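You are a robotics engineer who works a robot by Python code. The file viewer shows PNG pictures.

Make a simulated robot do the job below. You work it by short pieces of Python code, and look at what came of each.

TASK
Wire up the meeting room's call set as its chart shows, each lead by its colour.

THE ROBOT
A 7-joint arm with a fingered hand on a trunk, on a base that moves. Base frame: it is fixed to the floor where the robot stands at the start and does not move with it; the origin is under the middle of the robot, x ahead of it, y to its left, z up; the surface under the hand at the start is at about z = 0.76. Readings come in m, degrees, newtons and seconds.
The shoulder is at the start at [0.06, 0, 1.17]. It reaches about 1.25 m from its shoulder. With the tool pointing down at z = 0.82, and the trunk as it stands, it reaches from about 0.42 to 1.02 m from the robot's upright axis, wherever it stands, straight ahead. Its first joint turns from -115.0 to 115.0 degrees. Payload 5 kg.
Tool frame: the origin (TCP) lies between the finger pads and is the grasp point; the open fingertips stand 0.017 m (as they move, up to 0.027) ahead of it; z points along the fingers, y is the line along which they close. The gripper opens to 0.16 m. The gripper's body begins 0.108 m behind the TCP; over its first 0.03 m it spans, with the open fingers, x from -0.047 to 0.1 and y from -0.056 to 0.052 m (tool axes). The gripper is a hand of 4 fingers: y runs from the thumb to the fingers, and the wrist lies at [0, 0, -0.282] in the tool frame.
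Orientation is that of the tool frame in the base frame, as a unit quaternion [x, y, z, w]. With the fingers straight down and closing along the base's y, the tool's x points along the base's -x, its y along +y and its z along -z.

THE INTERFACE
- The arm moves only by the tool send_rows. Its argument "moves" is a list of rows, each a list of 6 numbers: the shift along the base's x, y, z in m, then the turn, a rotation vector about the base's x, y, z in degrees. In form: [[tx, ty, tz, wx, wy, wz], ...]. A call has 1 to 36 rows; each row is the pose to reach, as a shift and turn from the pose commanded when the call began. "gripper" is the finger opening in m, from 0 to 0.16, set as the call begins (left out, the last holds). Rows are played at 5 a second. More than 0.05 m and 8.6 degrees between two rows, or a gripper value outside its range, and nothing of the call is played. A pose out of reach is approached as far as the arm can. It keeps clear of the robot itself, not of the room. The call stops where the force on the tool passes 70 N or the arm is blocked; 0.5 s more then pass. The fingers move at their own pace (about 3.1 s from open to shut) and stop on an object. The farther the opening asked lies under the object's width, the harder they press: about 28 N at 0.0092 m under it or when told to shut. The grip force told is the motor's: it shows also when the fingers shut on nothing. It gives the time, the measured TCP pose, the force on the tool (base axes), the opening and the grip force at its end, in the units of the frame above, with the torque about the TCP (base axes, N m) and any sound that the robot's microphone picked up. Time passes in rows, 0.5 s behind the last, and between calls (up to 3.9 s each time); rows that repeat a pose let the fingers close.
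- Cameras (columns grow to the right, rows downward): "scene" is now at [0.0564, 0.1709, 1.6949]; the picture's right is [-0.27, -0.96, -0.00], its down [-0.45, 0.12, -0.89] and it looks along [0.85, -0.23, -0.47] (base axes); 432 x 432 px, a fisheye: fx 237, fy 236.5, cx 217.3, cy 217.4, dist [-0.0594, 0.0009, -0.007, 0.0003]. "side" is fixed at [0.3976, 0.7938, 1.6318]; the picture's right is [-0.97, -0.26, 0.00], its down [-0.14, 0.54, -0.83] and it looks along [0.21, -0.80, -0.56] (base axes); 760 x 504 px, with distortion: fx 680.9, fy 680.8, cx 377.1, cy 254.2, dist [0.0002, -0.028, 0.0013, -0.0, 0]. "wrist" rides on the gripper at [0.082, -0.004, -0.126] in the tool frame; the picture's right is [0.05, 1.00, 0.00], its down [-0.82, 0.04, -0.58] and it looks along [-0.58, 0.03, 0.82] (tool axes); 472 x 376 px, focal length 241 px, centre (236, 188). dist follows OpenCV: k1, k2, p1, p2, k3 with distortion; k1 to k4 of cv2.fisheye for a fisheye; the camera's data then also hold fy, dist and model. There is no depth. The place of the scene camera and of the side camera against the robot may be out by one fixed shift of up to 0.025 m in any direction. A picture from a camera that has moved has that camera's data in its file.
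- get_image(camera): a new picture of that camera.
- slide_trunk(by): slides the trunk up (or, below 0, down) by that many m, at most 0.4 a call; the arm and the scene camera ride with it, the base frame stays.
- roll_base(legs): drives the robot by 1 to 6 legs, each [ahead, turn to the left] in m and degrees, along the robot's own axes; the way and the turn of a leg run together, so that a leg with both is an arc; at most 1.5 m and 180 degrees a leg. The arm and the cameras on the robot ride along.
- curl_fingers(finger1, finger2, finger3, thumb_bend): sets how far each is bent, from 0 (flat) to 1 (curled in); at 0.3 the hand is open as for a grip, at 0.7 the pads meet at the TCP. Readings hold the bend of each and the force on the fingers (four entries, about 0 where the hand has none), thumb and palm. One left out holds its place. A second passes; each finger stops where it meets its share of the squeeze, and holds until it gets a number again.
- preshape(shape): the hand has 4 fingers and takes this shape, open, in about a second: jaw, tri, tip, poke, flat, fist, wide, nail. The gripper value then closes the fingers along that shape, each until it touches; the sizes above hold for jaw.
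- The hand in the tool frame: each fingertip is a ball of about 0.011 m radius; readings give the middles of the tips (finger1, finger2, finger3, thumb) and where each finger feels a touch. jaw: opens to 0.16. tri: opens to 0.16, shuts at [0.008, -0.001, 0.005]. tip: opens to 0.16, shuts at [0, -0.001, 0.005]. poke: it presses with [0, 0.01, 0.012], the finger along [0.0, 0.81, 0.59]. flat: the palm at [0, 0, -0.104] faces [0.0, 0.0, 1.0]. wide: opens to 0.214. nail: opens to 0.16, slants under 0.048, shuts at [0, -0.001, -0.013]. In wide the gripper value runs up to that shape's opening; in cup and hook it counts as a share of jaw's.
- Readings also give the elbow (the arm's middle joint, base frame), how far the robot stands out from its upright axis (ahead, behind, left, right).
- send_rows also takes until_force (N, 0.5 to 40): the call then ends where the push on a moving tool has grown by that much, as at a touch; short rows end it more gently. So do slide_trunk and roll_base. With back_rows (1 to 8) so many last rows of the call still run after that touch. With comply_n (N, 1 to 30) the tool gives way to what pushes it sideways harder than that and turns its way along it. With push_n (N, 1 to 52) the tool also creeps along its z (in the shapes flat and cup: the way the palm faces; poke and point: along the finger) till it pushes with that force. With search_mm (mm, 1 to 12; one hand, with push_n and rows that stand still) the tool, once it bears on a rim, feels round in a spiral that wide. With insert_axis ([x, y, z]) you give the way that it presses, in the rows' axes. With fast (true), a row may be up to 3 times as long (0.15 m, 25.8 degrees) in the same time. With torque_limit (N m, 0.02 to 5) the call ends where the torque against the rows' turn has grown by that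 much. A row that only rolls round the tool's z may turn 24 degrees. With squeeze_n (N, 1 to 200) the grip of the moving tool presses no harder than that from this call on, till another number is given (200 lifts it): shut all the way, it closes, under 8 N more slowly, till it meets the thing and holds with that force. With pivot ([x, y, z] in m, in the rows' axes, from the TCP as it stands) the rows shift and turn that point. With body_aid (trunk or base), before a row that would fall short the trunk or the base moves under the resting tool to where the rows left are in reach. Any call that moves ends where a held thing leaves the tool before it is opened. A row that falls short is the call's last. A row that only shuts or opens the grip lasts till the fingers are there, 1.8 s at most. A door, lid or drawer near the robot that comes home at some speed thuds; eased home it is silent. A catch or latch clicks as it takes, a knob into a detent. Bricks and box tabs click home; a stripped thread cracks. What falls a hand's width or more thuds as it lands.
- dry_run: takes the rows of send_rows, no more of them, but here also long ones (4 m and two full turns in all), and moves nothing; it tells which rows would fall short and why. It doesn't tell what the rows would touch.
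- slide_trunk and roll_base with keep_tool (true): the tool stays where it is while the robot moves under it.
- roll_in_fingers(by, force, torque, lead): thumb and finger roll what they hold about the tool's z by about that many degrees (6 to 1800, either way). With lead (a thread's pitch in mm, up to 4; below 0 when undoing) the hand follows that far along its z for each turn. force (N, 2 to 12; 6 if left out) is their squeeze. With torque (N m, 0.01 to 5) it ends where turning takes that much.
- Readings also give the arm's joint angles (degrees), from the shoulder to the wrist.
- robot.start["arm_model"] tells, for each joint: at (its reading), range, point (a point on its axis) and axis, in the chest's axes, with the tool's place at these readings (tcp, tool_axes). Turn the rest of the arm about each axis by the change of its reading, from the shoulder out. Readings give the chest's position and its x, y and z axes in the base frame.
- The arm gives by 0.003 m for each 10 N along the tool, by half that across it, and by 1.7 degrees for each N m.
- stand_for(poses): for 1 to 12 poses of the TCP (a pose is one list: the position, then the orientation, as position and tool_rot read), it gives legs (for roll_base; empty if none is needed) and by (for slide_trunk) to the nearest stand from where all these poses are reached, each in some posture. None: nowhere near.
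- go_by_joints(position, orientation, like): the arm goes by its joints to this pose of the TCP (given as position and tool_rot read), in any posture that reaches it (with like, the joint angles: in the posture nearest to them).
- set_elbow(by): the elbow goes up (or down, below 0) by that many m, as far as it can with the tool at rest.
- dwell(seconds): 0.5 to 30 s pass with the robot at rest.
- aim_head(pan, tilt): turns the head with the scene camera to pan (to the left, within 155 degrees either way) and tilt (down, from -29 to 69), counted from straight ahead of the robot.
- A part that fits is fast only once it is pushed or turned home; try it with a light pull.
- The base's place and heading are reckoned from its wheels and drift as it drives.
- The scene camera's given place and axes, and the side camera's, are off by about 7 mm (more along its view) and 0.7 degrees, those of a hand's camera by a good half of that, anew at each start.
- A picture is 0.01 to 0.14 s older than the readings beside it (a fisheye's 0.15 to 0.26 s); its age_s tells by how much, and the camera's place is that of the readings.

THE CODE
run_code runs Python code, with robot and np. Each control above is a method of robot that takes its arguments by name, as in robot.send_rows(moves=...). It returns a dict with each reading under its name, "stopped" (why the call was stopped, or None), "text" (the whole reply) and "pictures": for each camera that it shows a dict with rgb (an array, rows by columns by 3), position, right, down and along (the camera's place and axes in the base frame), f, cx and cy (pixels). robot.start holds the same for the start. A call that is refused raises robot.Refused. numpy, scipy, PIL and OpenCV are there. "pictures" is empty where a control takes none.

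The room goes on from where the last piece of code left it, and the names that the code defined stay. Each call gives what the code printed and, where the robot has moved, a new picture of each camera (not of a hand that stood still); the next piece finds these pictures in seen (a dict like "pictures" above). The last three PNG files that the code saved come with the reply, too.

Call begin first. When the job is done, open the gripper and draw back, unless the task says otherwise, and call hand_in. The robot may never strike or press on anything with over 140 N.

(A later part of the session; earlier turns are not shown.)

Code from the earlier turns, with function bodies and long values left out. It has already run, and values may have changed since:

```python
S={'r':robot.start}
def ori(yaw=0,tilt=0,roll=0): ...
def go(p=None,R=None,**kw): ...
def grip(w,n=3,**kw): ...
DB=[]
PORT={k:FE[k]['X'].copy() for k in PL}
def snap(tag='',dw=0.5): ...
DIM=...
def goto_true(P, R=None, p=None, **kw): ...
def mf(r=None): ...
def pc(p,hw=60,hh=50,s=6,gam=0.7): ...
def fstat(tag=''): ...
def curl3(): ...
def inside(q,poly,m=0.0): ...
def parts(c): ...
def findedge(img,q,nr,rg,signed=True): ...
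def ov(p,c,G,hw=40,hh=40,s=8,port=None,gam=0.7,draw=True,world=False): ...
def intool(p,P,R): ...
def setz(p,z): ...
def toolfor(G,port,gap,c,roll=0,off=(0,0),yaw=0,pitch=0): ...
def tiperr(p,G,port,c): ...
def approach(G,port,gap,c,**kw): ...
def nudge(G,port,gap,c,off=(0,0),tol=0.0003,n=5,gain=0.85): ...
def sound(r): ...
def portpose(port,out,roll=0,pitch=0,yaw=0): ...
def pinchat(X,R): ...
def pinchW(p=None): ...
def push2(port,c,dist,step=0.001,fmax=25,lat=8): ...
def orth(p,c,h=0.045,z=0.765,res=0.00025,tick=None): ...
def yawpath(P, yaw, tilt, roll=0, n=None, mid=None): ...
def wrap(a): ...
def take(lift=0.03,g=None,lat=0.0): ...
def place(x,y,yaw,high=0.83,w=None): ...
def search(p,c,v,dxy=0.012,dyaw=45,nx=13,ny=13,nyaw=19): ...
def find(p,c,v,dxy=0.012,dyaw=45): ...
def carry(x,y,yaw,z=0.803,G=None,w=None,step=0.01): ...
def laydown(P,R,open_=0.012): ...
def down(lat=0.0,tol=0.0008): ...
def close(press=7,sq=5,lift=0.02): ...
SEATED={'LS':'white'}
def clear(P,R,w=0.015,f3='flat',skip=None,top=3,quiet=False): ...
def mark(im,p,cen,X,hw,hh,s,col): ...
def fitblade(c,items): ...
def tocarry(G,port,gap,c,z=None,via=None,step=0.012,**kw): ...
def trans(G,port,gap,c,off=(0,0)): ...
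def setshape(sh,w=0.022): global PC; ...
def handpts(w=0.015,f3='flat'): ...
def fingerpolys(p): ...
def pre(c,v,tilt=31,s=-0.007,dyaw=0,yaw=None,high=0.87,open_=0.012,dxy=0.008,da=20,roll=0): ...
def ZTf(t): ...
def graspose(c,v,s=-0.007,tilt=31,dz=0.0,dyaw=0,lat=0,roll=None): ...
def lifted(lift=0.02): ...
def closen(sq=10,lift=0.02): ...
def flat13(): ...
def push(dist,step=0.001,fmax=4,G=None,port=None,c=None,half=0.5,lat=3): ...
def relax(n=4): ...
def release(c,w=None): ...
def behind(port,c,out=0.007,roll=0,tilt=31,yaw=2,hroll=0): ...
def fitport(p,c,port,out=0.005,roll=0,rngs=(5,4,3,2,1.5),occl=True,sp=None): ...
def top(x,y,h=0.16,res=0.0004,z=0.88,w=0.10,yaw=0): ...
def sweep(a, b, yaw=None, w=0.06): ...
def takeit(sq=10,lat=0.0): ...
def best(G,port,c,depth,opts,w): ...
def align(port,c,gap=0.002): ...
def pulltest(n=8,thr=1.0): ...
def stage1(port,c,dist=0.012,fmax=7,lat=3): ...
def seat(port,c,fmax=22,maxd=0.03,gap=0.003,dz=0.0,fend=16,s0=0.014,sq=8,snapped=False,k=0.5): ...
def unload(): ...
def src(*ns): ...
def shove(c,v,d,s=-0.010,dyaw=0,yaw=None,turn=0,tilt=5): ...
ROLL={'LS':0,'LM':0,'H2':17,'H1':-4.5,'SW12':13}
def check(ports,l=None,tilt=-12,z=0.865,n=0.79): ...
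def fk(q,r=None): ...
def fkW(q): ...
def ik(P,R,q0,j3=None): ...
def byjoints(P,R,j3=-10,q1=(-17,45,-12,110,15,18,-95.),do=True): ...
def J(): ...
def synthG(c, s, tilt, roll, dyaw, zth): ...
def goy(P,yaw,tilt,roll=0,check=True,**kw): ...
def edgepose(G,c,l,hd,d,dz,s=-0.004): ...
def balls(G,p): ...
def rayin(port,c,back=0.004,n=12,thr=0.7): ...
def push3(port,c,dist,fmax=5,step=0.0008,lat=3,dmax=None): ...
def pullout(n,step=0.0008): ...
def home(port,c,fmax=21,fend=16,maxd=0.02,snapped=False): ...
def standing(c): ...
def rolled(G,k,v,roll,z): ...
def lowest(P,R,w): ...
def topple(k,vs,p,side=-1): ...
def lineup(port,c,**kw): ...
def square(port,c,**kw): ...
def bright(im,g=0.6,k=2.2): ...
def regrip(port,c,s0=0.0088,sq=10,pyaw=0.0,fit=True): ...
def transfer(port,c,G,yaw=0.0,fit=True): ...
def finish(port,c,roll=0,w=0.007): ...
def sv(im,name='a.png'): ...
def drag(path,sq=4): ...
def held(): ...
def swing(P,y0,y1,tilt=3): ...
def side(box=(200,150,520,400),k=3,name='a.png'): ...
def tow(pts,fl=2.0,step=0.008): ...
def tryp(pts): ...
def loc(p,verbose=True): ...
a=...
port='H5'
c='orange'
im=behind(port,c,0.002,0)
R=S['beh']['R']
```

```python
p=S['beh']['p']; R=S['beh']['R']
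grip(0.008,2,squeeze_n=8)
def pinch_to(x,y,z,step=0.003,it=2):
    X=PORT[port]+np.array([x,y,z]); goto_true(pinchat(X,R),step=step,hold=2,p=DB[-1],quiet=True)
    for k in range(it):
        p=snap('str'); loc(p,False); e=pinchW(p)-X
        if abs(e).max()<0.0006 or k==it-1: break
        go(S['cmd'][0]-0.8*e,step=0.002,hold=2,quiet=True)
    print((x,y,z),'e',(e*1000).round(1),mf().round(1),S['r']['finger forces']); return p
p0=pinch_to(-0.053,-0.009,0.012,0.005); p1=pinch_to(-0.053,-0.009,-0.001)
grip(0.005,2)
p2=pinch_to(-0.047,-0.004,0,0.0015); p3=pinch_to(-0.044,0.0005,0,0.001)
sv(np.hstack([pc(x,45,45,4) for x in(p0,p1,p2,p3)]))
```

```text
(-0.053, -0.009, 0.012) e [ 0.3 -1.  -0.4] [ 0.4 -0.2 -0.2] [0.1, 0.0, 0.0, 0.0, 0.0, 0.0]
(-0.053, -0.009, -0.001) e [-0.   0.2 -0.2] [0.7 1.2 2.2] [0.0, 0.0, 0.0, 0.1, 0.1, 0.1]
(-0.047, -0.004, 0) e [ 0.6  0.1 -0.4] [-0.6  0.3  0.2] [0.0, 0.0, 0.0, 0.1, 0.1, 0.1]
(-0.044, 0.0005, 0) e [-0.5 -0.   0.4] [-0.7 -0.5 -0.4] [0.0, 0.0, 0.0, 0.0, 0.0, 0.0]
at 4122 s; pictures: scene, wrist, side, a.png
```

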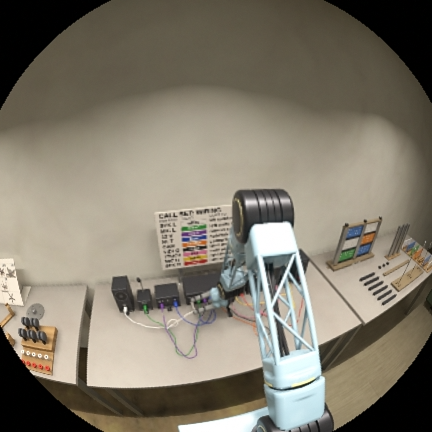

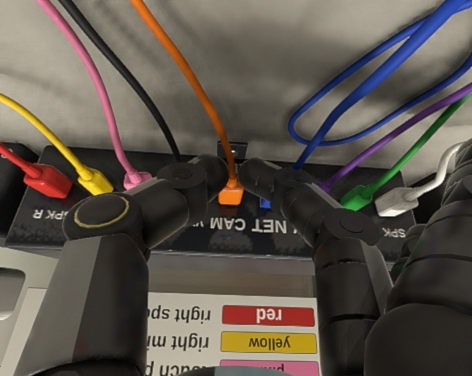

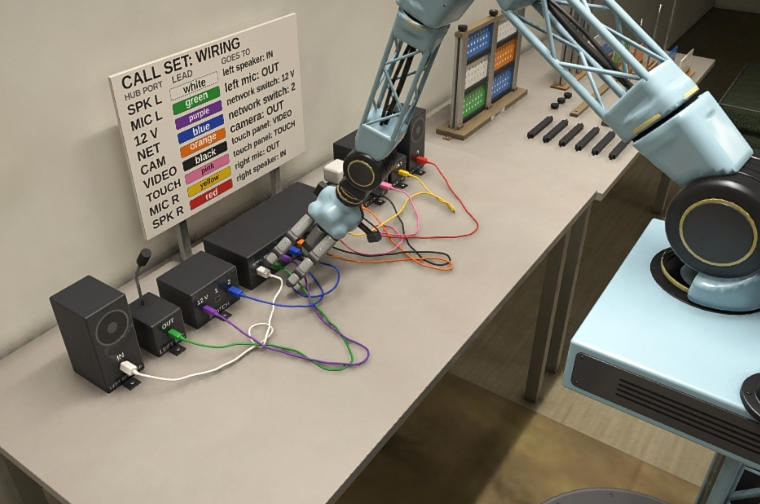

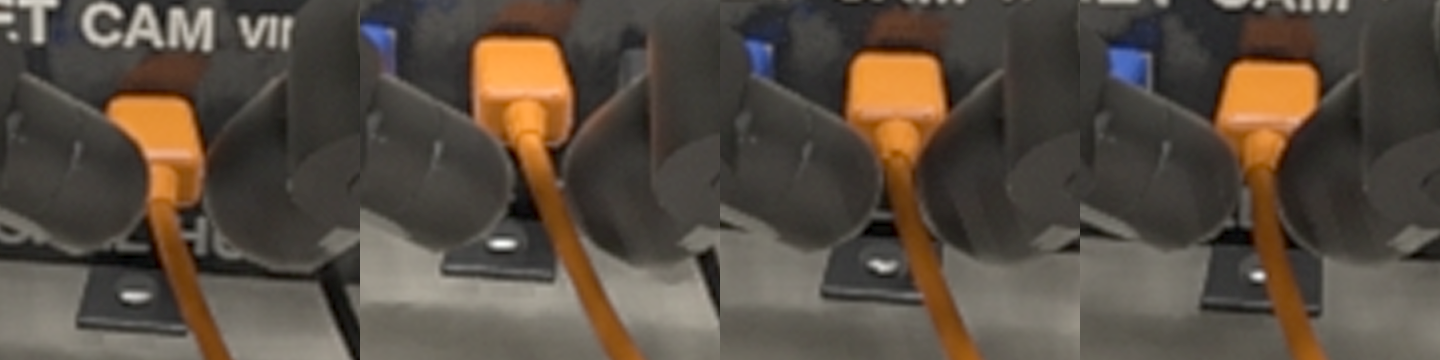

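```python
grip(0.002,2,squeeze_n=8); fstat('on relief')
if max(S['r']['bend'][0],S['r']['bend'][2])>0.08 or S['r']['finger forces'][1]>0.5: flat13()
sn,im=home(port,c,fmax=17,fend=16,maxd=0.018,snapped=False); print(sn); sv(im,'a.png')
im=finish(port,c,0,w=0.006); sv(im,'b.png')
```

```text
on relief bend [0.09, 0.7, 0.09, 0.7] ff [0.0, 1.5, 0.1, 0.1, 1.2, 0.0] tips [0.0003, 0.0111, 0.0069] [-0.0007, -0.0128, 0.0055] touch [None, [-0.0021, 0.0028, 0.0105], None, [-0.0037, -0.004, 0.0095]] F [-0.8 -0.4  0.4]
flat bend [0.02, 0.7, 0.02, 0.7] ff [0.0, 1.4, 0.0, 0.0, 1.3, 0.0] tips [0.0003, 0.0111, 0.0069] [-0.0007, -0.0128, 0.0055] touch [None, [-0.0027, 0.003, 0.0102], None, [-0.0024, -0.0038, 0.0096]] F [-1.6 -0.1  0.3]
-44:[-2.9 0.1 -0.0] | -45:[-5.4 -0.5 0.2] | -44:[-7.1 -0.5 0.2] | -44:[-7.4 -0.7 0.5] | -42:[-9.9 -0.3 0.3] | -42:[-10.6 0.0 0.3] | -42:[-12.2 -0.4 0.4] | -42:[-13.5 -1.4 0.9] | -41:[-14.9 -0.8 0.6] | -41:[-14.8 -0.8 0.7] | -39:[-17.6 -1.5 0.9]
end bend [0.0, 0.7, 0.0, 0.7] ff [0.0, 4.1, 0.0, 0.0, 4.7, 0.0] tips [-0.0003, 0.0111, 0.0063] [0.0002, -0.0125, 0.0053] touch [None, [0.0002, 0.0032, 0.0082], None, [-0.0015, -0.002, 0.0066]] F [-17.6  -1.5   0.9]
pinch [-39.6  -0.2   0.8]
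False
fitport H5 out mm -0.3 roll -1.4 pitch -0.4 yaw -0.3 res 0.11 74
at 4143 s; pictures: scene, wrist, side, a.png, b.png
```

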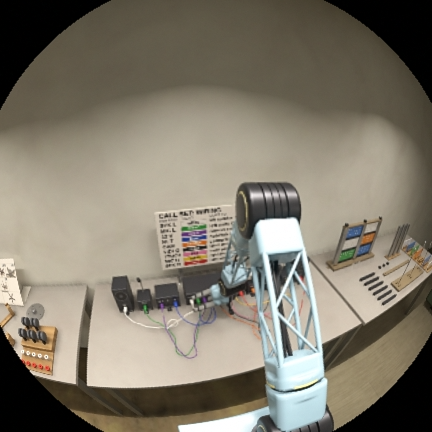

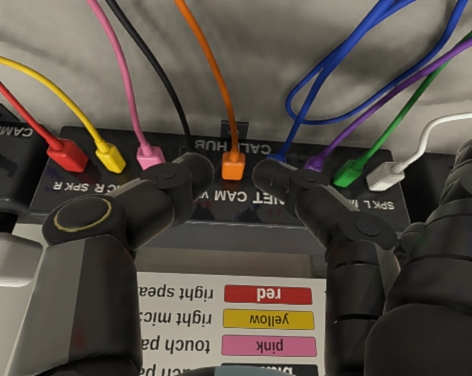

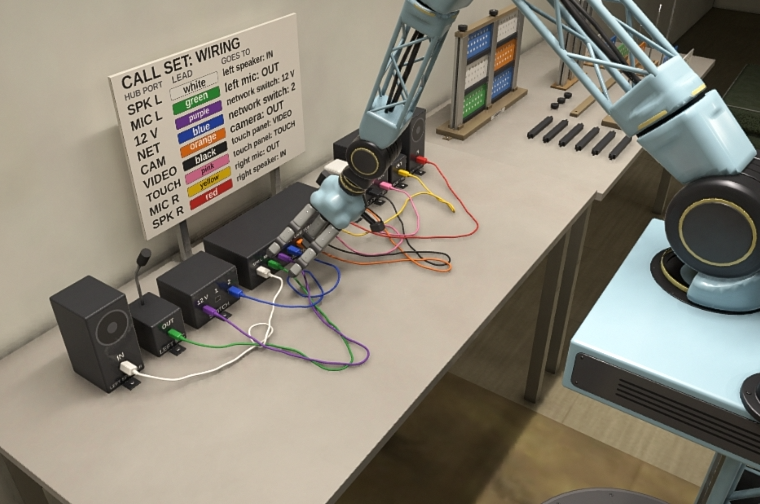

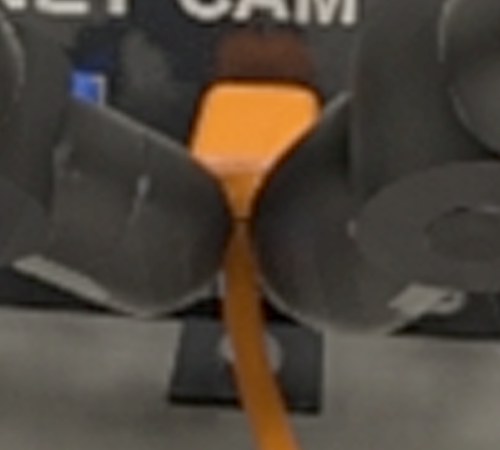

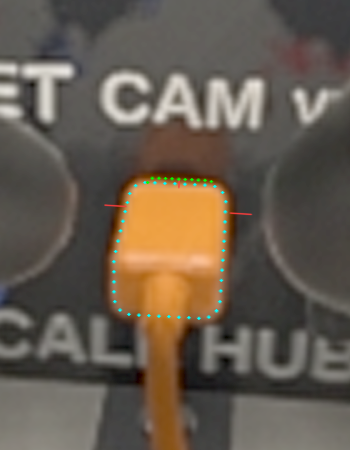

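```python
go(S['cmd'][0]+[-0.03,0,0.04],step=0.012,quiet=True)
goy((0.76,-0.05,0.88),0,0,0,quiet=True); J()
a=check(['H4','H5','H6']); sv(a,'a.png')
a=check(['H4','H5','H6','H7'],l=-0.065,tilt=-18,n=0.795); sv(a,'b.png')
a=check(['H1','H2','H3','H4'],l=0.03,tilt=-18,n=0.795); sv(a,'c.png')
print({k:np.round(np.array(DIM[k][:3])*1000,1).tolist() for k in('white','green','purple','blue','orange','black','yellow','red')})
```

```text
joints [13.1, 44.8, 12.2, 97.7, -13.6, 38.8, -84.1]
loc 3 shift [0.28 0.29 0.29] res 0.05 ['L_H3', 'L_H4', 'L_H5']
fitport H4 out mm 0.8 roll 2.4 pitch -0.0 yaw -3.5 res 0.19 70
fitport H5 out mm 0.4 roll 0.9 pitch -0.3 yaw -0.3 res 0.18 76
fitport H6 out mm 0.6 roll -4.7 pitch 0.8 yaw 0.2 res 0.39 77
loc 3 shift [-0.49  0.29 -0.06] res 0.03 ['L_H3', 'L_H4', 'L_H5']
fitport H4 out mm 0.9 roll 1.2 pitch -0.3 yaw -4.2 res 0.24 72
fitport H5 out mm 0.3 roll 0.5 pitch -0.1 yaw -0.9 res 0.16 79
fitport H6 out mm 0.4 roll -5.4 pitch 1.0 yaw -0.2 res 0.25 81
fitport H7 out mm 0.2 roll -0.4 pitch -0.3 yaw 0.5 res 0.19 79
loc 3 shift [-0.52  0.4  -0.16] res 0.03 ['L_H3', 'L_H4', 'L_H5']
fitport H1 out mm -0.0 roll -3.2 pitch 0.1 yaw 0.2 res 0.11 77
fitport H2 out mm 0.6 roll 17.4 pitch -0.1 yaw 0.4 res 0.14 65
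fitport H3 out mm 0.5 roll 31.9 pitch -0.3 yaw -0.5 res 0.18 67
fitport H4 out mm 0.4 roll -4.5 pitch -0.1 yaw 0.2 res 0.3 72
{'white': [27.6, 14.8, 14.7], 'green': [26.9, 11.0, 11.5], 'purple': [27.0, 10.9, 11.5], 'blue': [26.9, 14.1, 13.5], 'orange': [27.5, 16.5, 11.9], 'black': [27.5, 19.6, 11.6], 'yellow': [26.9, 11.0, 11.5], 'red': [27.6, 14.8, 14.7]}
at 4150 s; pictures: scene, wrist, side, a.png, b.png, c.png
```

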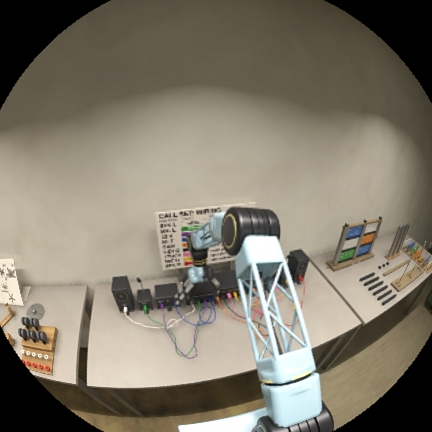

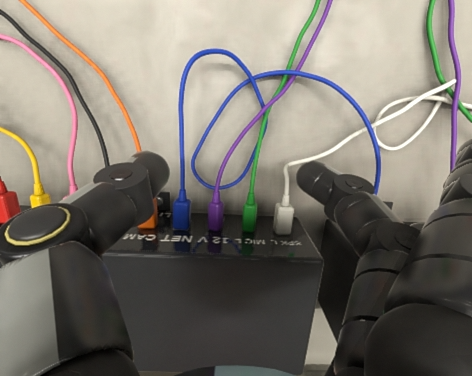

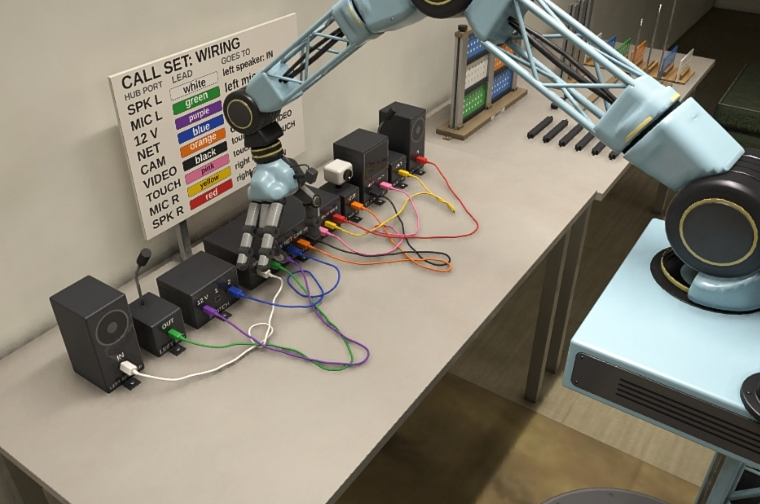

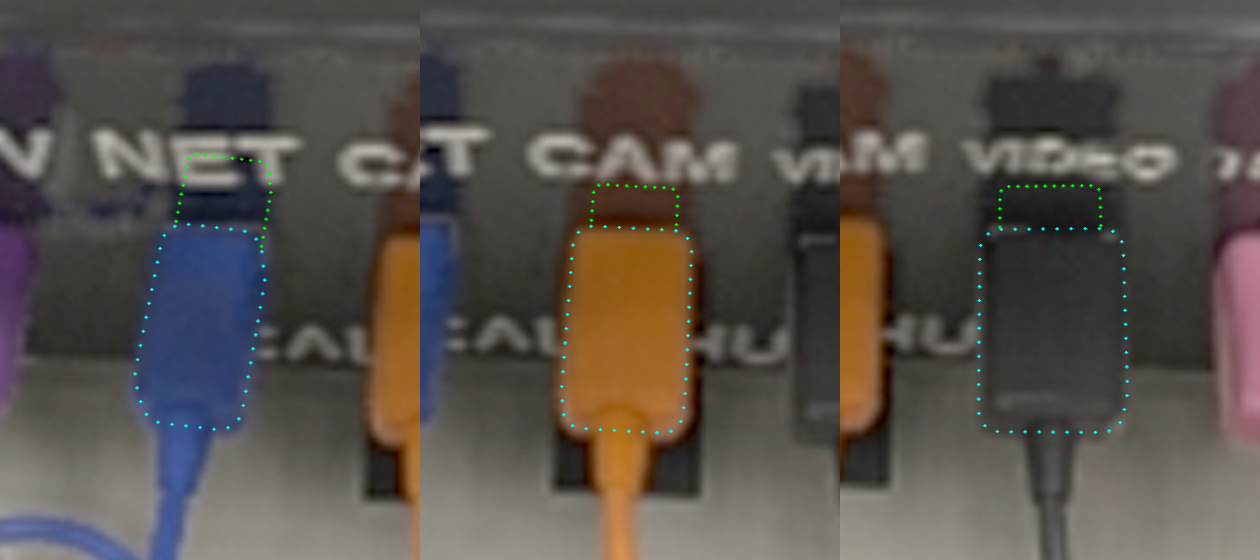

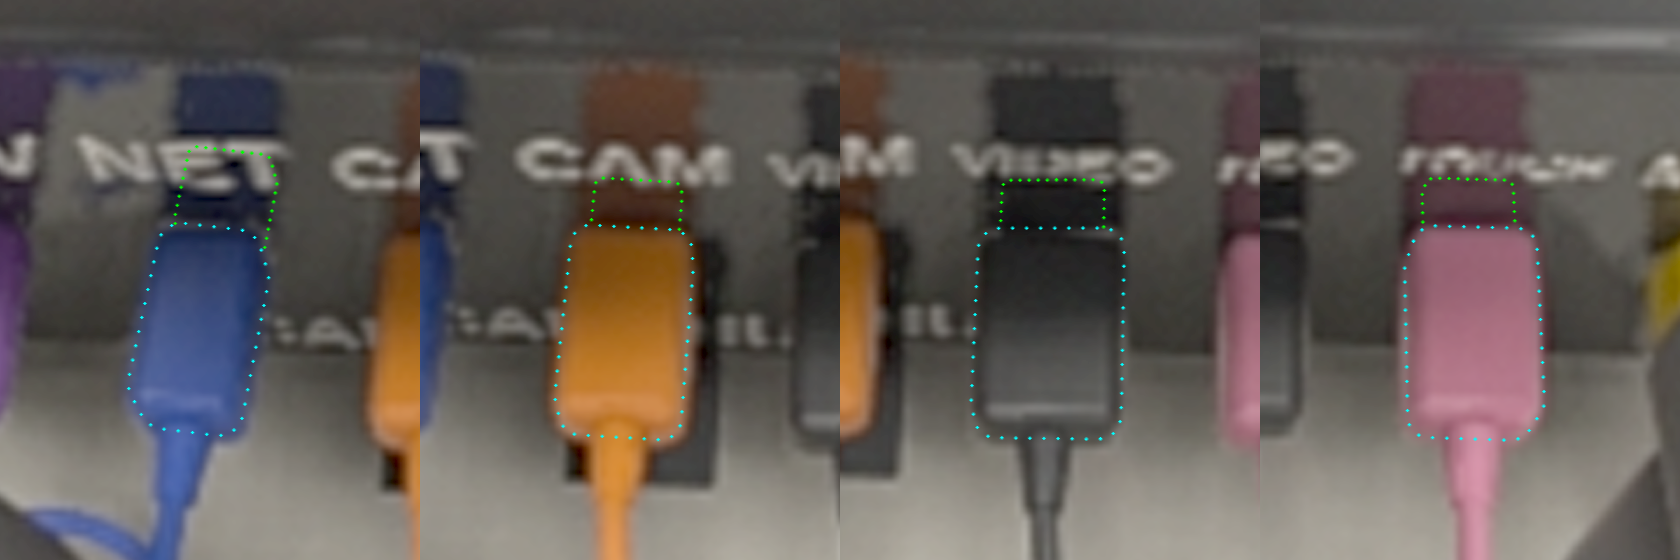

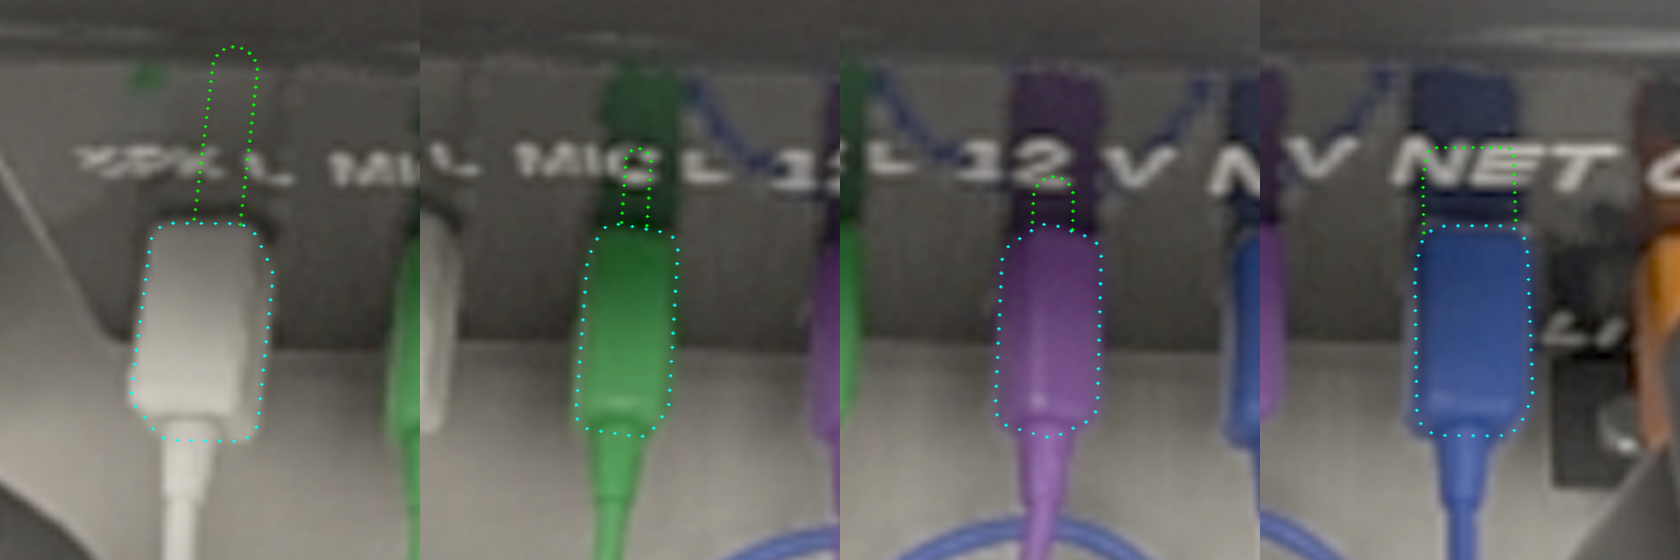

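```python
goy((0.76,0.0,0.88),0,0,0,quiet=True,gripper=0.016)
port='H4'; c='blue'
im=behind(port,c,0.0005,0); J(); R=S['beh']['R']
grip(0.008,2,squeeze_n=8)
p0=pinch_to(-0.050,0.002,0.012,0.005); p1=pinch_to(-0.050,0.002,0.0)
grip(0.005,2); p2=pinch_to(-0.046,0.0,0.0005,0.001)
grip(0.002,2,squeeze_n=8); fstat('on relief')
if max(S['r']['bend'][0],S['r']['bend'][2])>0.08 or S['r']['finger forces'][1]>0.5: flat13()
sn,im=home(port,c,fmax=10.5,fend=10,maxd=0.014); print(sn)
sv(np.hstack([pc(x,45,45,4) for x in(p0,p1,p2,DB[-1])]),'a.png')
im=finish(port,c,0,w=0.005); sv(im,'b.png')
```

```text
loc 6 shift [-0.58  0.56 -0.45] res 0.04 ['L_SW2', 'L_H4', 'L_H8', 'N2_-1', 'N3_-1', 'N3_1']
fitport H4 out mm 0.8 roll -0.3 pitch -0.6 yaw -3.4 res 0.19 55
joints [1.3, 46.8, -1.6, 111.6, -18.9, -9.9, -74.3]
(-0.05, 0.002, 0.012) e [ 0.5  0.2 -0. ] [-0.4  0.1 -0.1] [0.0, 0.0, 0.0, 0.0, 0.0, 0.1]
(-0.05, 0.002, 0.0) e [ 0.5 -0.4  0.4] [-0.2 -0.1  0.3] [0.0, 0.0, 0.0, 0.0, 0.1, 0.1]
(-0.046, 0.0, 0.0005) e [ 0.3 -0.4 -0.1] [0.2 0.3 0.1] [0.0, 0.0, 0.1, 0.1, 0.0, 0.1]
on relief bend [0.06, 0.7, 0.08, 0.7] ff [0.1, 0.0, 0.0, 0.1, 0.1, 0.0] tips [-0.0001, 0.0116, 0.0063] [-0.0002, -0.0126, 0.0051] touch None F [-0.7  0.2  0.5]
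-46:[-2.9 -0.1 0.2] | -46:[-4.9 0.4 0.3] | -46:[-6.6 0.1 0.7] | -46:[-7.5 -0.3 0.4] | -46:[-9.2 -0.0 0.2] | -46:[-9.7 0.3 0.6] | -45:[-12.0 -0.2 1.0]
end bend [0.27, 0.7, 0.18, 0.7] ff [0.0, 0.7, 0.0, 0.1, 0.6, 0.0] tips [-0.0001, 0.0116, 0.0063] [-0.0002, -0.0126, 0.0051] touch [None, [-0.0048, 0.0021, 0.0102], None, [-0.0058, -0.0032, 0.0095]] F [-12.   -0.2   1. ]
pinch [-44.2  -0.1  -0.1]
False
fitport H4 out mm 1.0 roll 1.1 pitch 0.1 yaw 0.2 res 0.12 66
at 4181 s; pictures: scene, wrist, side, a.png, b.png
```

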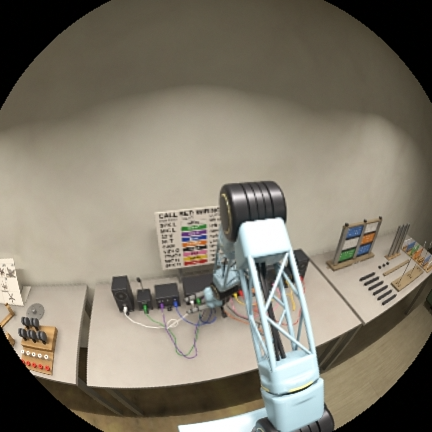

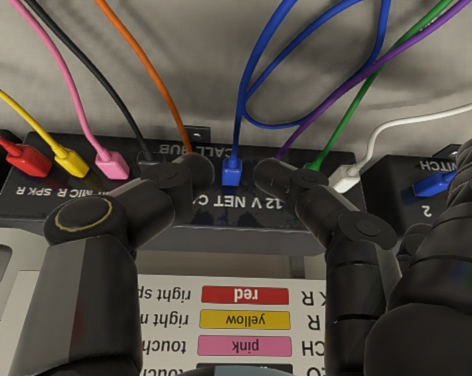

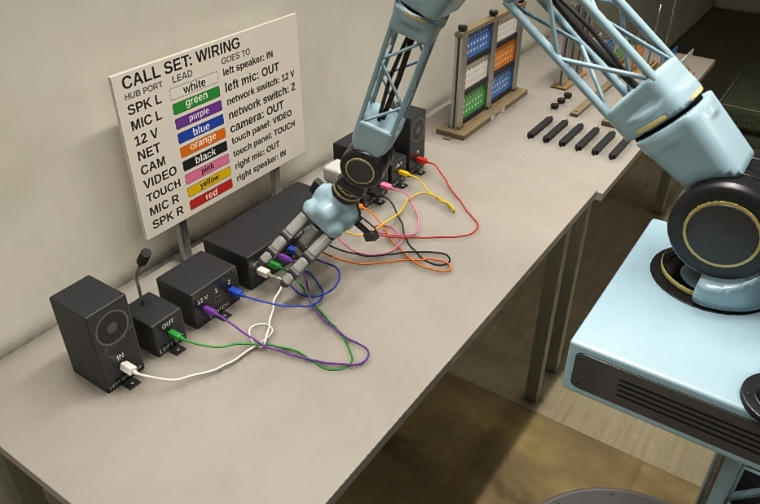

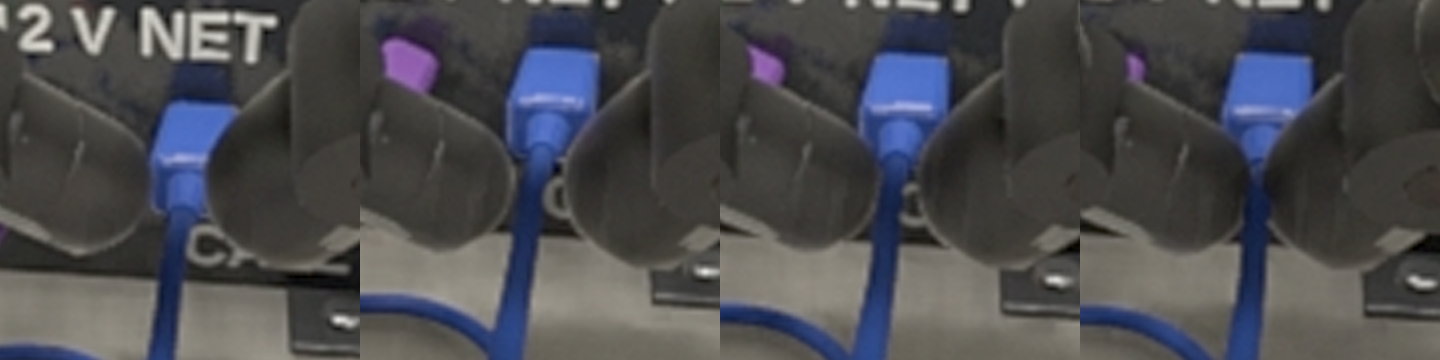

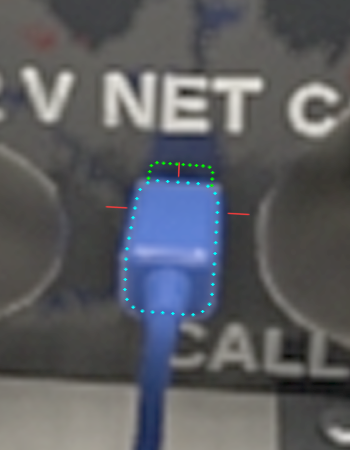

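```python
def repush(port_,F=13,fit=True):
    global port,c,R
    port=port_; c=SEATED[port]
    go(S['cmd'][0]+[-0.02,0,0.025],step=0.01,quiet=True)
    goy((0.775,PORT[port][1],max(0.85,S['cmd'][0][2])),2,31,0,quiet=True,gripper=0.016)
    im=behind(port,c,0.0005,ROLL.get(port,0)); R=S['beh']['R']; b=S['beh']['b']; y=-0.045*np.sin(np.radians(b[3])) if fit else 0
    y=float(np.clip(y,-0.003,0.003))
    grip(0.008,2,squeeze_n=8)
    p0=pinch_to(-0.050,y,0.012,0.005); p1=pinch_to(-0.050,y,0.0)
    grip(0.005,2); p2=pinch_to(-0.047,0.0,0.0003,0.001)
    grip(0.002,2,squeeze_n=8); flat13()
    sn,im=home(port,c,fmax=F,fend=F,maxd=0.016)
    im2=pc(DB[-1],45,45,4); finish(port,c,ROLL.get(port,0),w=0.005)
    return np.hstack([pc(p1,45,45,4),im2,pc(DB[-1],45,45,4)])
a=repush('H3'); J(); b=repush('H2'); J(); sv(np.vstack([a,b]))
```

```text
loc 6 shift [-0.16  0.5   0.45] res 0.04 ['L_SW2', 'L_H3', 'L_H7', 'L_H8', 'N2_-1', 'N3_1']
fitport H3 out mm 0.3 roll 25.6 pitch -0.3 yaw -0.7 res 0.1 50
(-0.05, 0.0005382428660955148, 0.012) e [-0.4 -0.1 -0.3] [-0.3 -0.  -0.3] [0.0, 0.0, 0.0, 0.0, 0.0, 0.0]
(-0.05, 0.0005382428660955148, 0.0) e [-0.7 -0.2  0.1] [ 0.3 -0.2  0.2] [0.0, 0.0, 0.0, 0.0, 0.0, 0.0]
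(-0.047, 0.0, 0.0003) e [ 0.4  0.3 -0.4] [-0.   0.5  0.1] [0.0, 0.1, 0.0, 0.0, 0.0, 0.1]
flat bend [0.0, 0.7, 0.0, 0.7] ff [0.0, 0.1, 0.0, 0.0, 0.0, 0.1] tips [0.0001, 0.011, 0.0071] [0.0001, -0.0141, 0.0041] touch None F [-1.5 -0.   0.1]
-47:[-2.7 0.2 -0.0] | -46:[-5.0 -0.1 -0.0] | -46:[-5.8 -0.4 0.2] | -46:[-7.3 -0.4 0.5] | -45:[-9.1 -0.0 0.1] | -45:[-9.8 0.4 0.3] | -45:[-9.6 0.8 -0.1] | -45:[-11.3 -0.1 -0.2] | -44:[-11.7 -0.1 0.1] | -43:[-12.0 -0.2 -0.1] | -42:[-12.0 0.2 0.2] | -39:[-11.2 -0.6 0.3] | -40:[-10.4 -0.2 0.2] | -39:[-10.9 0.6 0.1] | -37:[-12.4 -0.7 0.1] | -37:[-13.1 -0.1 -0.0]
end bend [0.0, 0.7, 0.0, 0.7] ff [0.0, 3.9, 0.0, 0.1, 2.7, 0.1] tips [0.0001, 0.011, 0.0071] [0.0002, -0.0139, 0.0051] touch [None, [-0.0073, 0.007, 0.0071], None, [-0.0035, -0.0063, 0.0047]] F [-13.1  -0.1  -0. ]
pinch [-37.2  -0.5  -2. ]
fitport H3 out mm -0.3 roll 27.7 pitch -1.0 yaw -0.8 res 0.12 55
joints [-3.8, 46.6, -3.7, 111.7, -15.8, -9.8, -73.5]
loc 7 shift [ 0.69 -0.15  0.54] res 0.04 ['L_SW1', 'L_SW2', 'L_H2', 'L_H6', 'N2_-1', 'N2_1', 'N3_-1']
fitport H2 out mm 1.1 roll 15.5 pitch -0.5 yaw -1.3 res 0.15 51
(-0.05, 0.001003560413132199, 0.012) e [-0.2  0.1  0.1] [ 0.1  0.1 -0.3] [0.0, 0.1, 0.0, 0.0, 0.1, 0.1]
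(-0.05, 0.001003560413132199, 0.0) e [0.2 0.5 0.1] [0.5 0.2 0.9] [0.1, 0.0, 0.1, 0.1, 0.0, 0.1]
(-0.047, 0.0, 0.0003) e [ 0.1 -0.6 -0. ] [-0.7  0.4  0.3] [0.0, 0.0, 0.1, 0.0, 0.0, 0.0]
flat bend [0.01, 0.7, 0.01, 0.69] ff [0.0, 0.0, 0.0, 0.0, 0.0, 0.0] tips [0.0005, 0.0114, 0.0051] [-0.0002, -0.013, 0.0042] touch None F [-0.   0.   0.3]
-47:[-0.4 -0.0 0.6] | -46:[-2.2 0.0 0.4] | -44:[-3.8 -0.4 0.0] | -44:[-5.3 -0.2 0.2] | -46:[-7.2 -0.3 0.4] | -46:[-7.8 -0.1 0.0] | -44:[-8.9 -0.1 -0.3] | -44:[-10.0 -0.2 0.2] | -43:[-12.1 0.2 0.2] | -43:[-12.5 -0.2 0.1] | -42:[-13.9 -0.6 -0.3]
end bend [0.0, 0.7, 0.0, 0.69] ff [0.1, 0.9, 0.1, 0.1, 1.4, 0.1] tips [-0.0001, 0.012, 0.0056] [-0.0007, -0.0129, 0.0033] touch [None, [-0.0039, 0.0029, 0.0068], None, [-0.0052, -0.0017, 0.0061]] F [-13.9  -0.6  -0.3]
pinch [-42.6  -0.7  -1.7]
fitport H2 out mm 0.1 roll 15.5 pitch -0.2 yaw -0.3 res 0.08 54
joints [-8.7, 46.4, -6.1, 112.3, -13.3, -10.2, -72.4]
at 4268 s; pictures: scene, wrist, side, a.png
```

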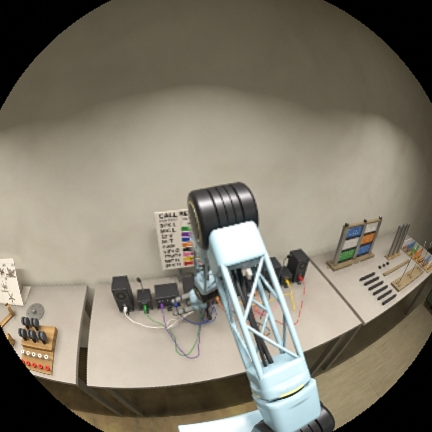

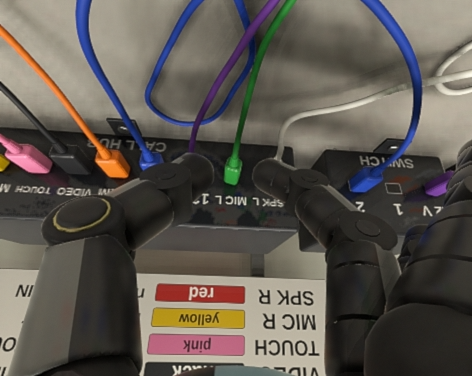

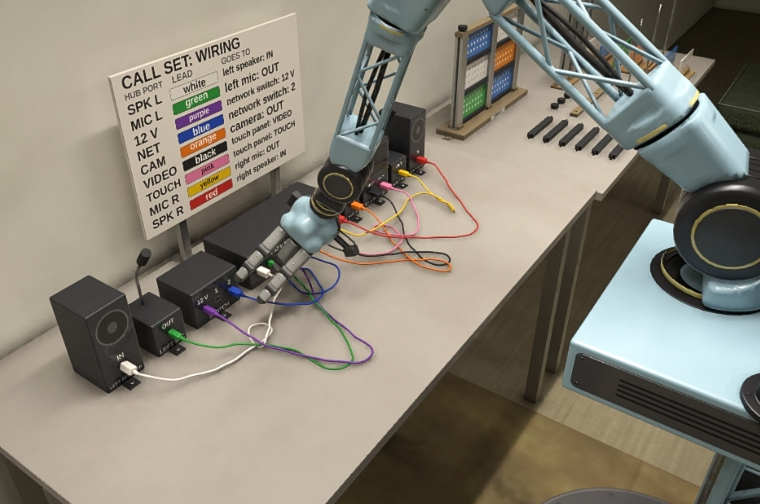

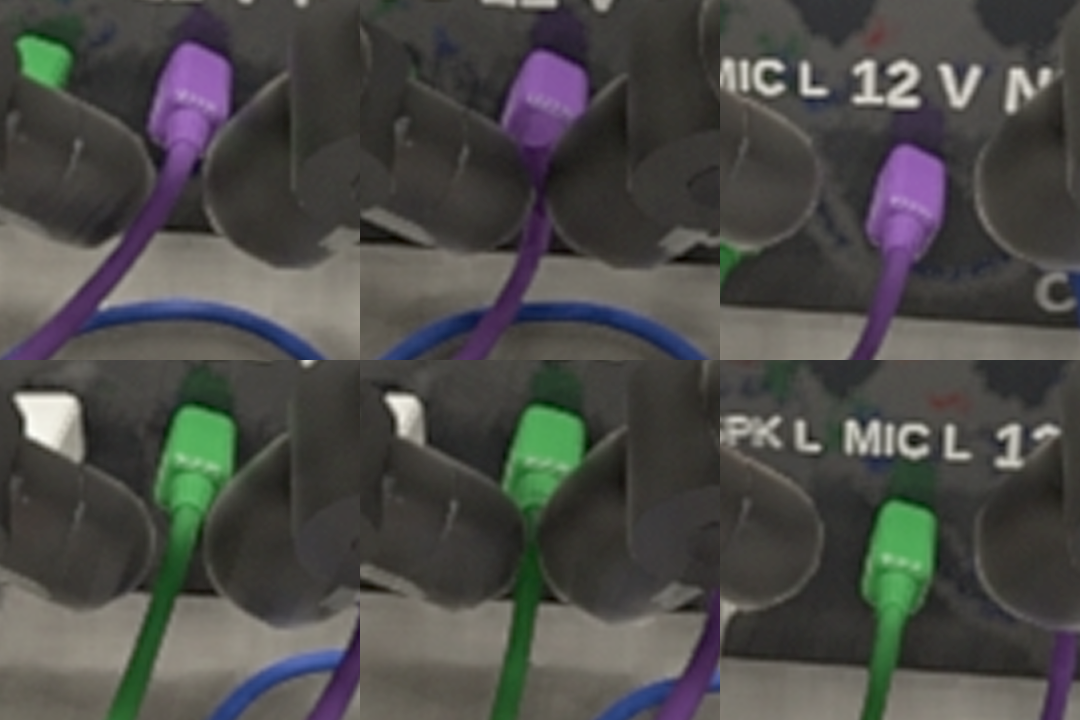

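```python
a=repush('SW12',12); J()
go(S['cmd'][0]+[-0.04,0,0.04],step=0.01,quiet=True); goy((0.75,0.0,0.88),2,10,0,quiet=True); goy((0.75,-0.33,0.88),2,10,0,quiet=True)
b=repush('TPV',13,fit=False); J(); sv(np.vstack([a,bright(b,0.9,2.2)]))
```

```text
loc 7 shift [-0.47 -0.67  0.34] res 0.02 ['L_SW12', 'L_H1', 'N0_-1', 'N1_-1', 'N1_1', 'N2_-1', 'N2_1']
fitport SW12 out mm 0.7 roll 14.2 pitch 0.3 yaw -0.1 res 0.11 56
(-0.05, 4.2056424210346346e-05, 0.012) e [-0.7  0.1 -0.2] [ 0.3 -0.3 -0.3] [0.0, 0.1, 0.1, 0.1, 0.0, 0.0]
(-0.05, 4.2056424210346346e-05, 0.0) e [0.3 0.1 0.2] [-0.1  0.3 -0.2] [0.0, 0.1, 0.1, 0.0, 0.0, 0.0]
(-0.047, 0.0, 0.0003) e [-0.2 -0.6 -0.5] [-0.1  0.2  0.2] [0.0, 0.0, 0.1, 0.1, 0.1, 0.1]
flat bend [0.01, 0.69, 0.0, 0.7] ff [0.1, 0.1, 0.1, 0.1, 0.0, 0.1] tips [0.0008, 0.0112, 0.0074] [0.0003, -0.0123, 0.0069] touch None F [-1.9  0.   0.2]
-47:[-3.5 -0.6 0.1] | -47:[-4.9 -0.4 0.4] | -47:[-7.5 -0.4 0.0] | -47:[-8.9 -0.7 0.7] | -46:[-10.5 -0.9 0.7] | -46:[-12.8 -0.6 0.1]
end bend [0.01, 0.69, 0.0, 0.7] ff [0.1, 0.7, 0.0, 0.1, 0.5, 0.0] tips [0.0008, 0.0112, 0.0074] [0.0003, -0.0123, 0.0069] touch [None, [-0.0047, 0.0028, 0.0101], None, [-0.0045, -0.0022, 0.0103]] F [-12.8  -0.6   0.1]
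pinch [-45.1  -0.4   0.3]
fitport SW12 out mm 0.7 roll 13.9 pitch 0.3 yaw -0.2 res 0.12 54
joints [-33.2, 49.7, -16.3, 106.5, -1.8, -4.1, -64.3]
loc 8 shift [-0.28 -0.38 -0.12] res 0.05 ['L_H9', 'L_TPV', 'L_RM', 'N4_-1', 'N5_-1', 'N5_1', 'N6_-1', 'N6_1']
fitport TPV out mm 1.5 roll -0.1 pitch 1.6 yaw -1.9 res 0.19 67
(-0.05, 0.0, 0.012) e [-0.1  0.1  0.8] [-0.2  0.1  0. ] [0.0, 0.1, 0.1, 0.0, 0.0, 0.1]
(-0.05, 0.0, 0.0) e [ 0.2 -0.2 -1.2] [ 0.2 -0.1  0.3] [0.0, 0.1, 0.1, 0.0, 0.0, 0.1]
(-0.047, 0.0, 0.0003) e [-0.1  0.1 -0. ] [-0.3 -0.1  0.2] [0.0, 0.0, 0.0, 0.0, 0.0, 0.0]
flat bend [0.01, 0.7, 0.0, 0.7] ff [0.1, 0.1, 0.0, 0.1, 0.1, 0.0] tips [0.0, 0.0096, 0.0072] [0.0, -0.0129, 0.0044] touch None F [-1.5 -0.1  0. ]
-47:[-2.8 0.2 -0.2] | -47:[-3.3 0.1 -0.0] | -46:[-5.3 0.1 -0.1] | -46:[-5.3 0.1 0.2] | -45:[-7.1 -0.2 0.1] | -45:[-8.1 0.4 -0.2] | -45:[-8.6 0.5 -0.1] | -43:[-10.6 -0.3 0.2] | -43:[-12.1 -0.5 0.5] | -43:[-13.4 0.1 -0.2]
end bend [0.01, 0.7, 0.01, 0.7] ff [0.0, 1.5, 0.1, 0.1, 1.2, 0.1] tips [-0.0002, 0.0117, 0.0068] [0.0002, -0.0127, 0.005] touch [None, [-0.0045, 0.0029, 0.0107], None, [-0.0044, -0.0027, 0.0087]] F [-13.4   0.1  -0.2]
pinch [-43.6  -0.2   1.6]
fitport TPV out mm -0.6 roll -2.1 pitch 5.4 yaw -1.1 res 0.28 81
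joints [47.0, 54.2, 24.3, 99.1, -7.0, 3.8, -121.7]
at 4347 s; pictures: scene, wrist, side, a.png
```

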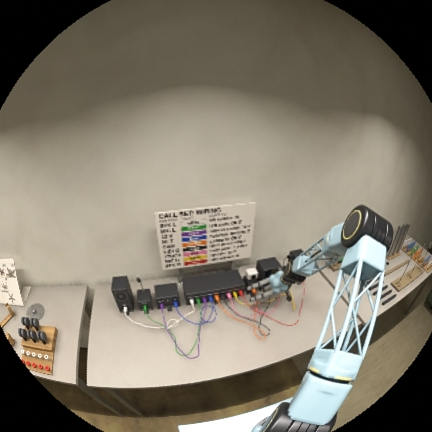

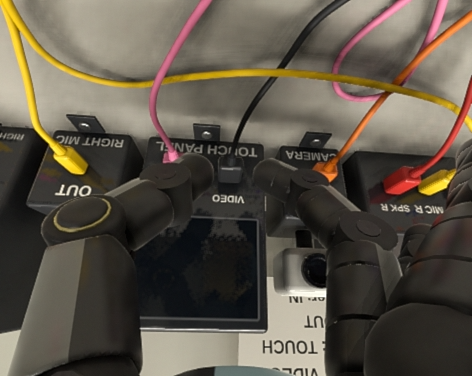

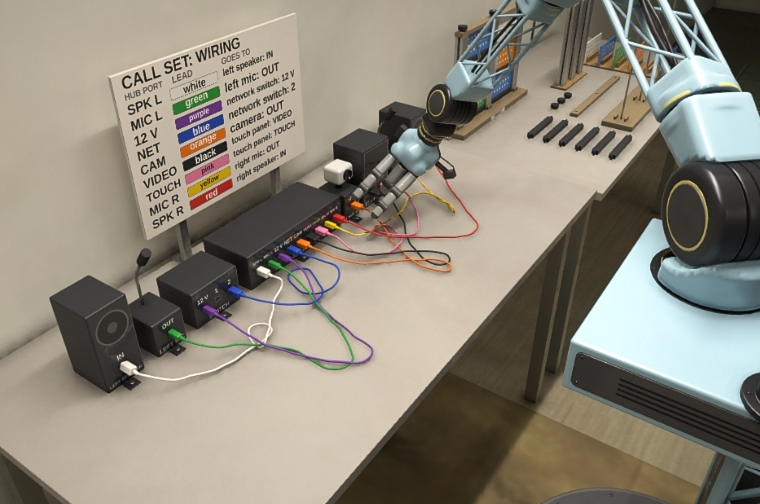

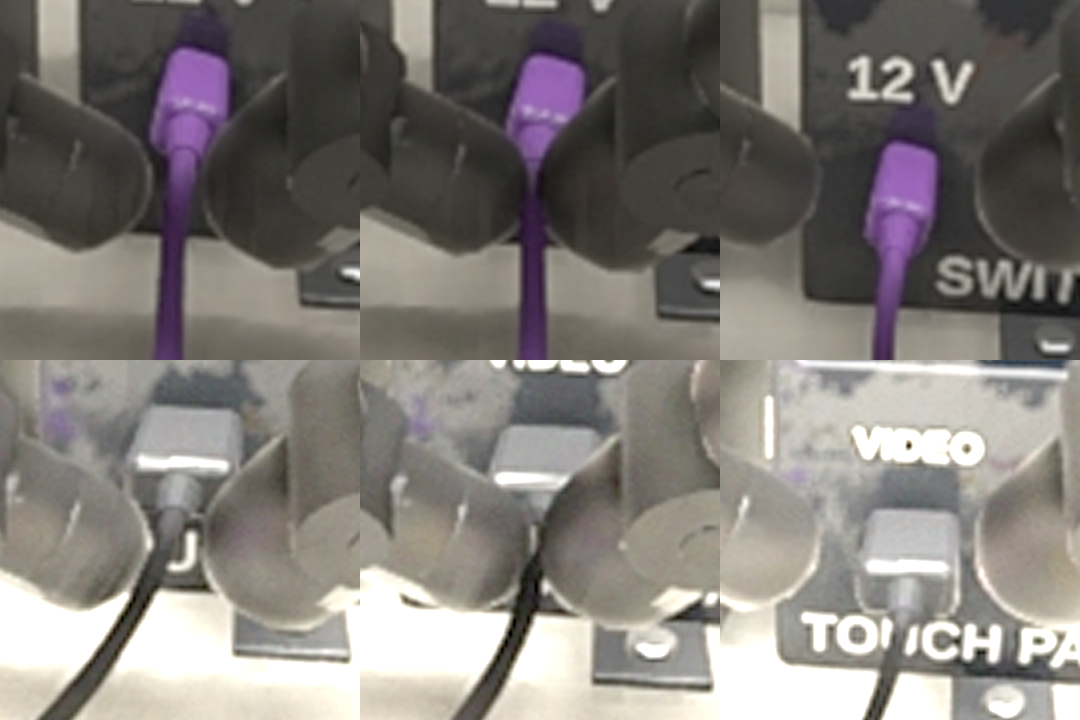

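```python
go(S['cmd'][0]+[-0.05,0,0.04],step=0.012,quiet=True); goy((0.75,-0.32,0.88),0,0,0,quiet=True,gripper=0.08)
a=check(['CAM','TPV','TPT'],l=-0.315,tilt=-3,n=0.785,z=0.86)
goy((0.76,-0.16,0.88),0,0,0,quiet=True)
b=check(['H7','H8','H9'],l=-0.135)
d_=check(['H4','H5','H6']); e_=check(['H1','H2','H3']); f_=check(['SW2','SW12'])
sv(np.vstack([a,b]),'a.png'); sv(np.vstack([d_,e_]),'b.png'); J()
```

```text
loc 4 shift [-0.29 -0.13  0.02] res 0.03 ['L_CAM', 'L_TPV', 'L_TPT', 'N4_-1']
fitport CAM out mm 0.0 roll 1.3 pitch 0.1 yaw -0.9 res 0.22 74
fitport TPV out mm 0.2 roll 1.6 pitch 0.1 yaw 0.6 res 0.28 76
fitport TPT out mm 0.2 roll -2.0 pitch 0.8 yaw 1.2 res 0.22 75
loc 2 shift [-0.22  0.13  0.09] res 0.03 ['L_H5', 'L_H8']
fitport H7 out mm 0.1 roll -3.8 pitch -0.3 yaw -0.5 res 0.16 76
fitport H8 out mm 0.4 roll 5.7 pitch -0.1 yaw -0.2 res 0.24 63
fitport H9 out mm -0.2 roll 4.7 pitch -0.1 yaw -0.3 res 0.11 75
loc 4 shift [-0.77 -0.27  0.24] res 0.1 ['L_H2', 'L_H3', 'L_H4', 'L_H5']
fitport H4 out mm 0.6 roll 2.9 pitch 0.2 yaw 0.4 res 0.08 69
fitport H5 out mm 0.2 roll 0.1 pitch -0.3 yaw -0.4 res 0.16 76
fitport H6 out mm 0.3 roll -3.9 pitch 0.7 yaw 1.5 res 0.48 72
loc 3 shift [0.04 0.11 0.13] res 0.06 ['L_H2', 'L_H3', 'L_H4']
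fitport H1 out mm 0.2 roll -1.8 pitch -0.1 yaw 0.2 res 0.07 73
fitport H2 out mm 0.1 roll 12.4 pitch -0.0 yaw 0.8 res 0.21 62
fitport H3 out mm 0.9 roll 24.8 pitch -0.4 yaw 0.0 res 0.08 63
loc 5 shift [-0.26 -0.43  0.2 ] res 0.04 ['L_SW12', 'L_SW1', 'L_SW2', 'N2_-1', 'N2_1']
fitport SW2 out mm 0.3 roll -0.9 pitch -0.2 yaw 1.8 res 0.16 70
fitport SW12 out mm 0.6 roll 16.8 pitch -0.1 yaw 0.1 res 0.13 61
joints [-10.1, 55.5, 6.2, 76.8, -2.7, 59.2, -74.4]
at 4360 s; pictures: scene, wrist, side, a.png, b.png
```

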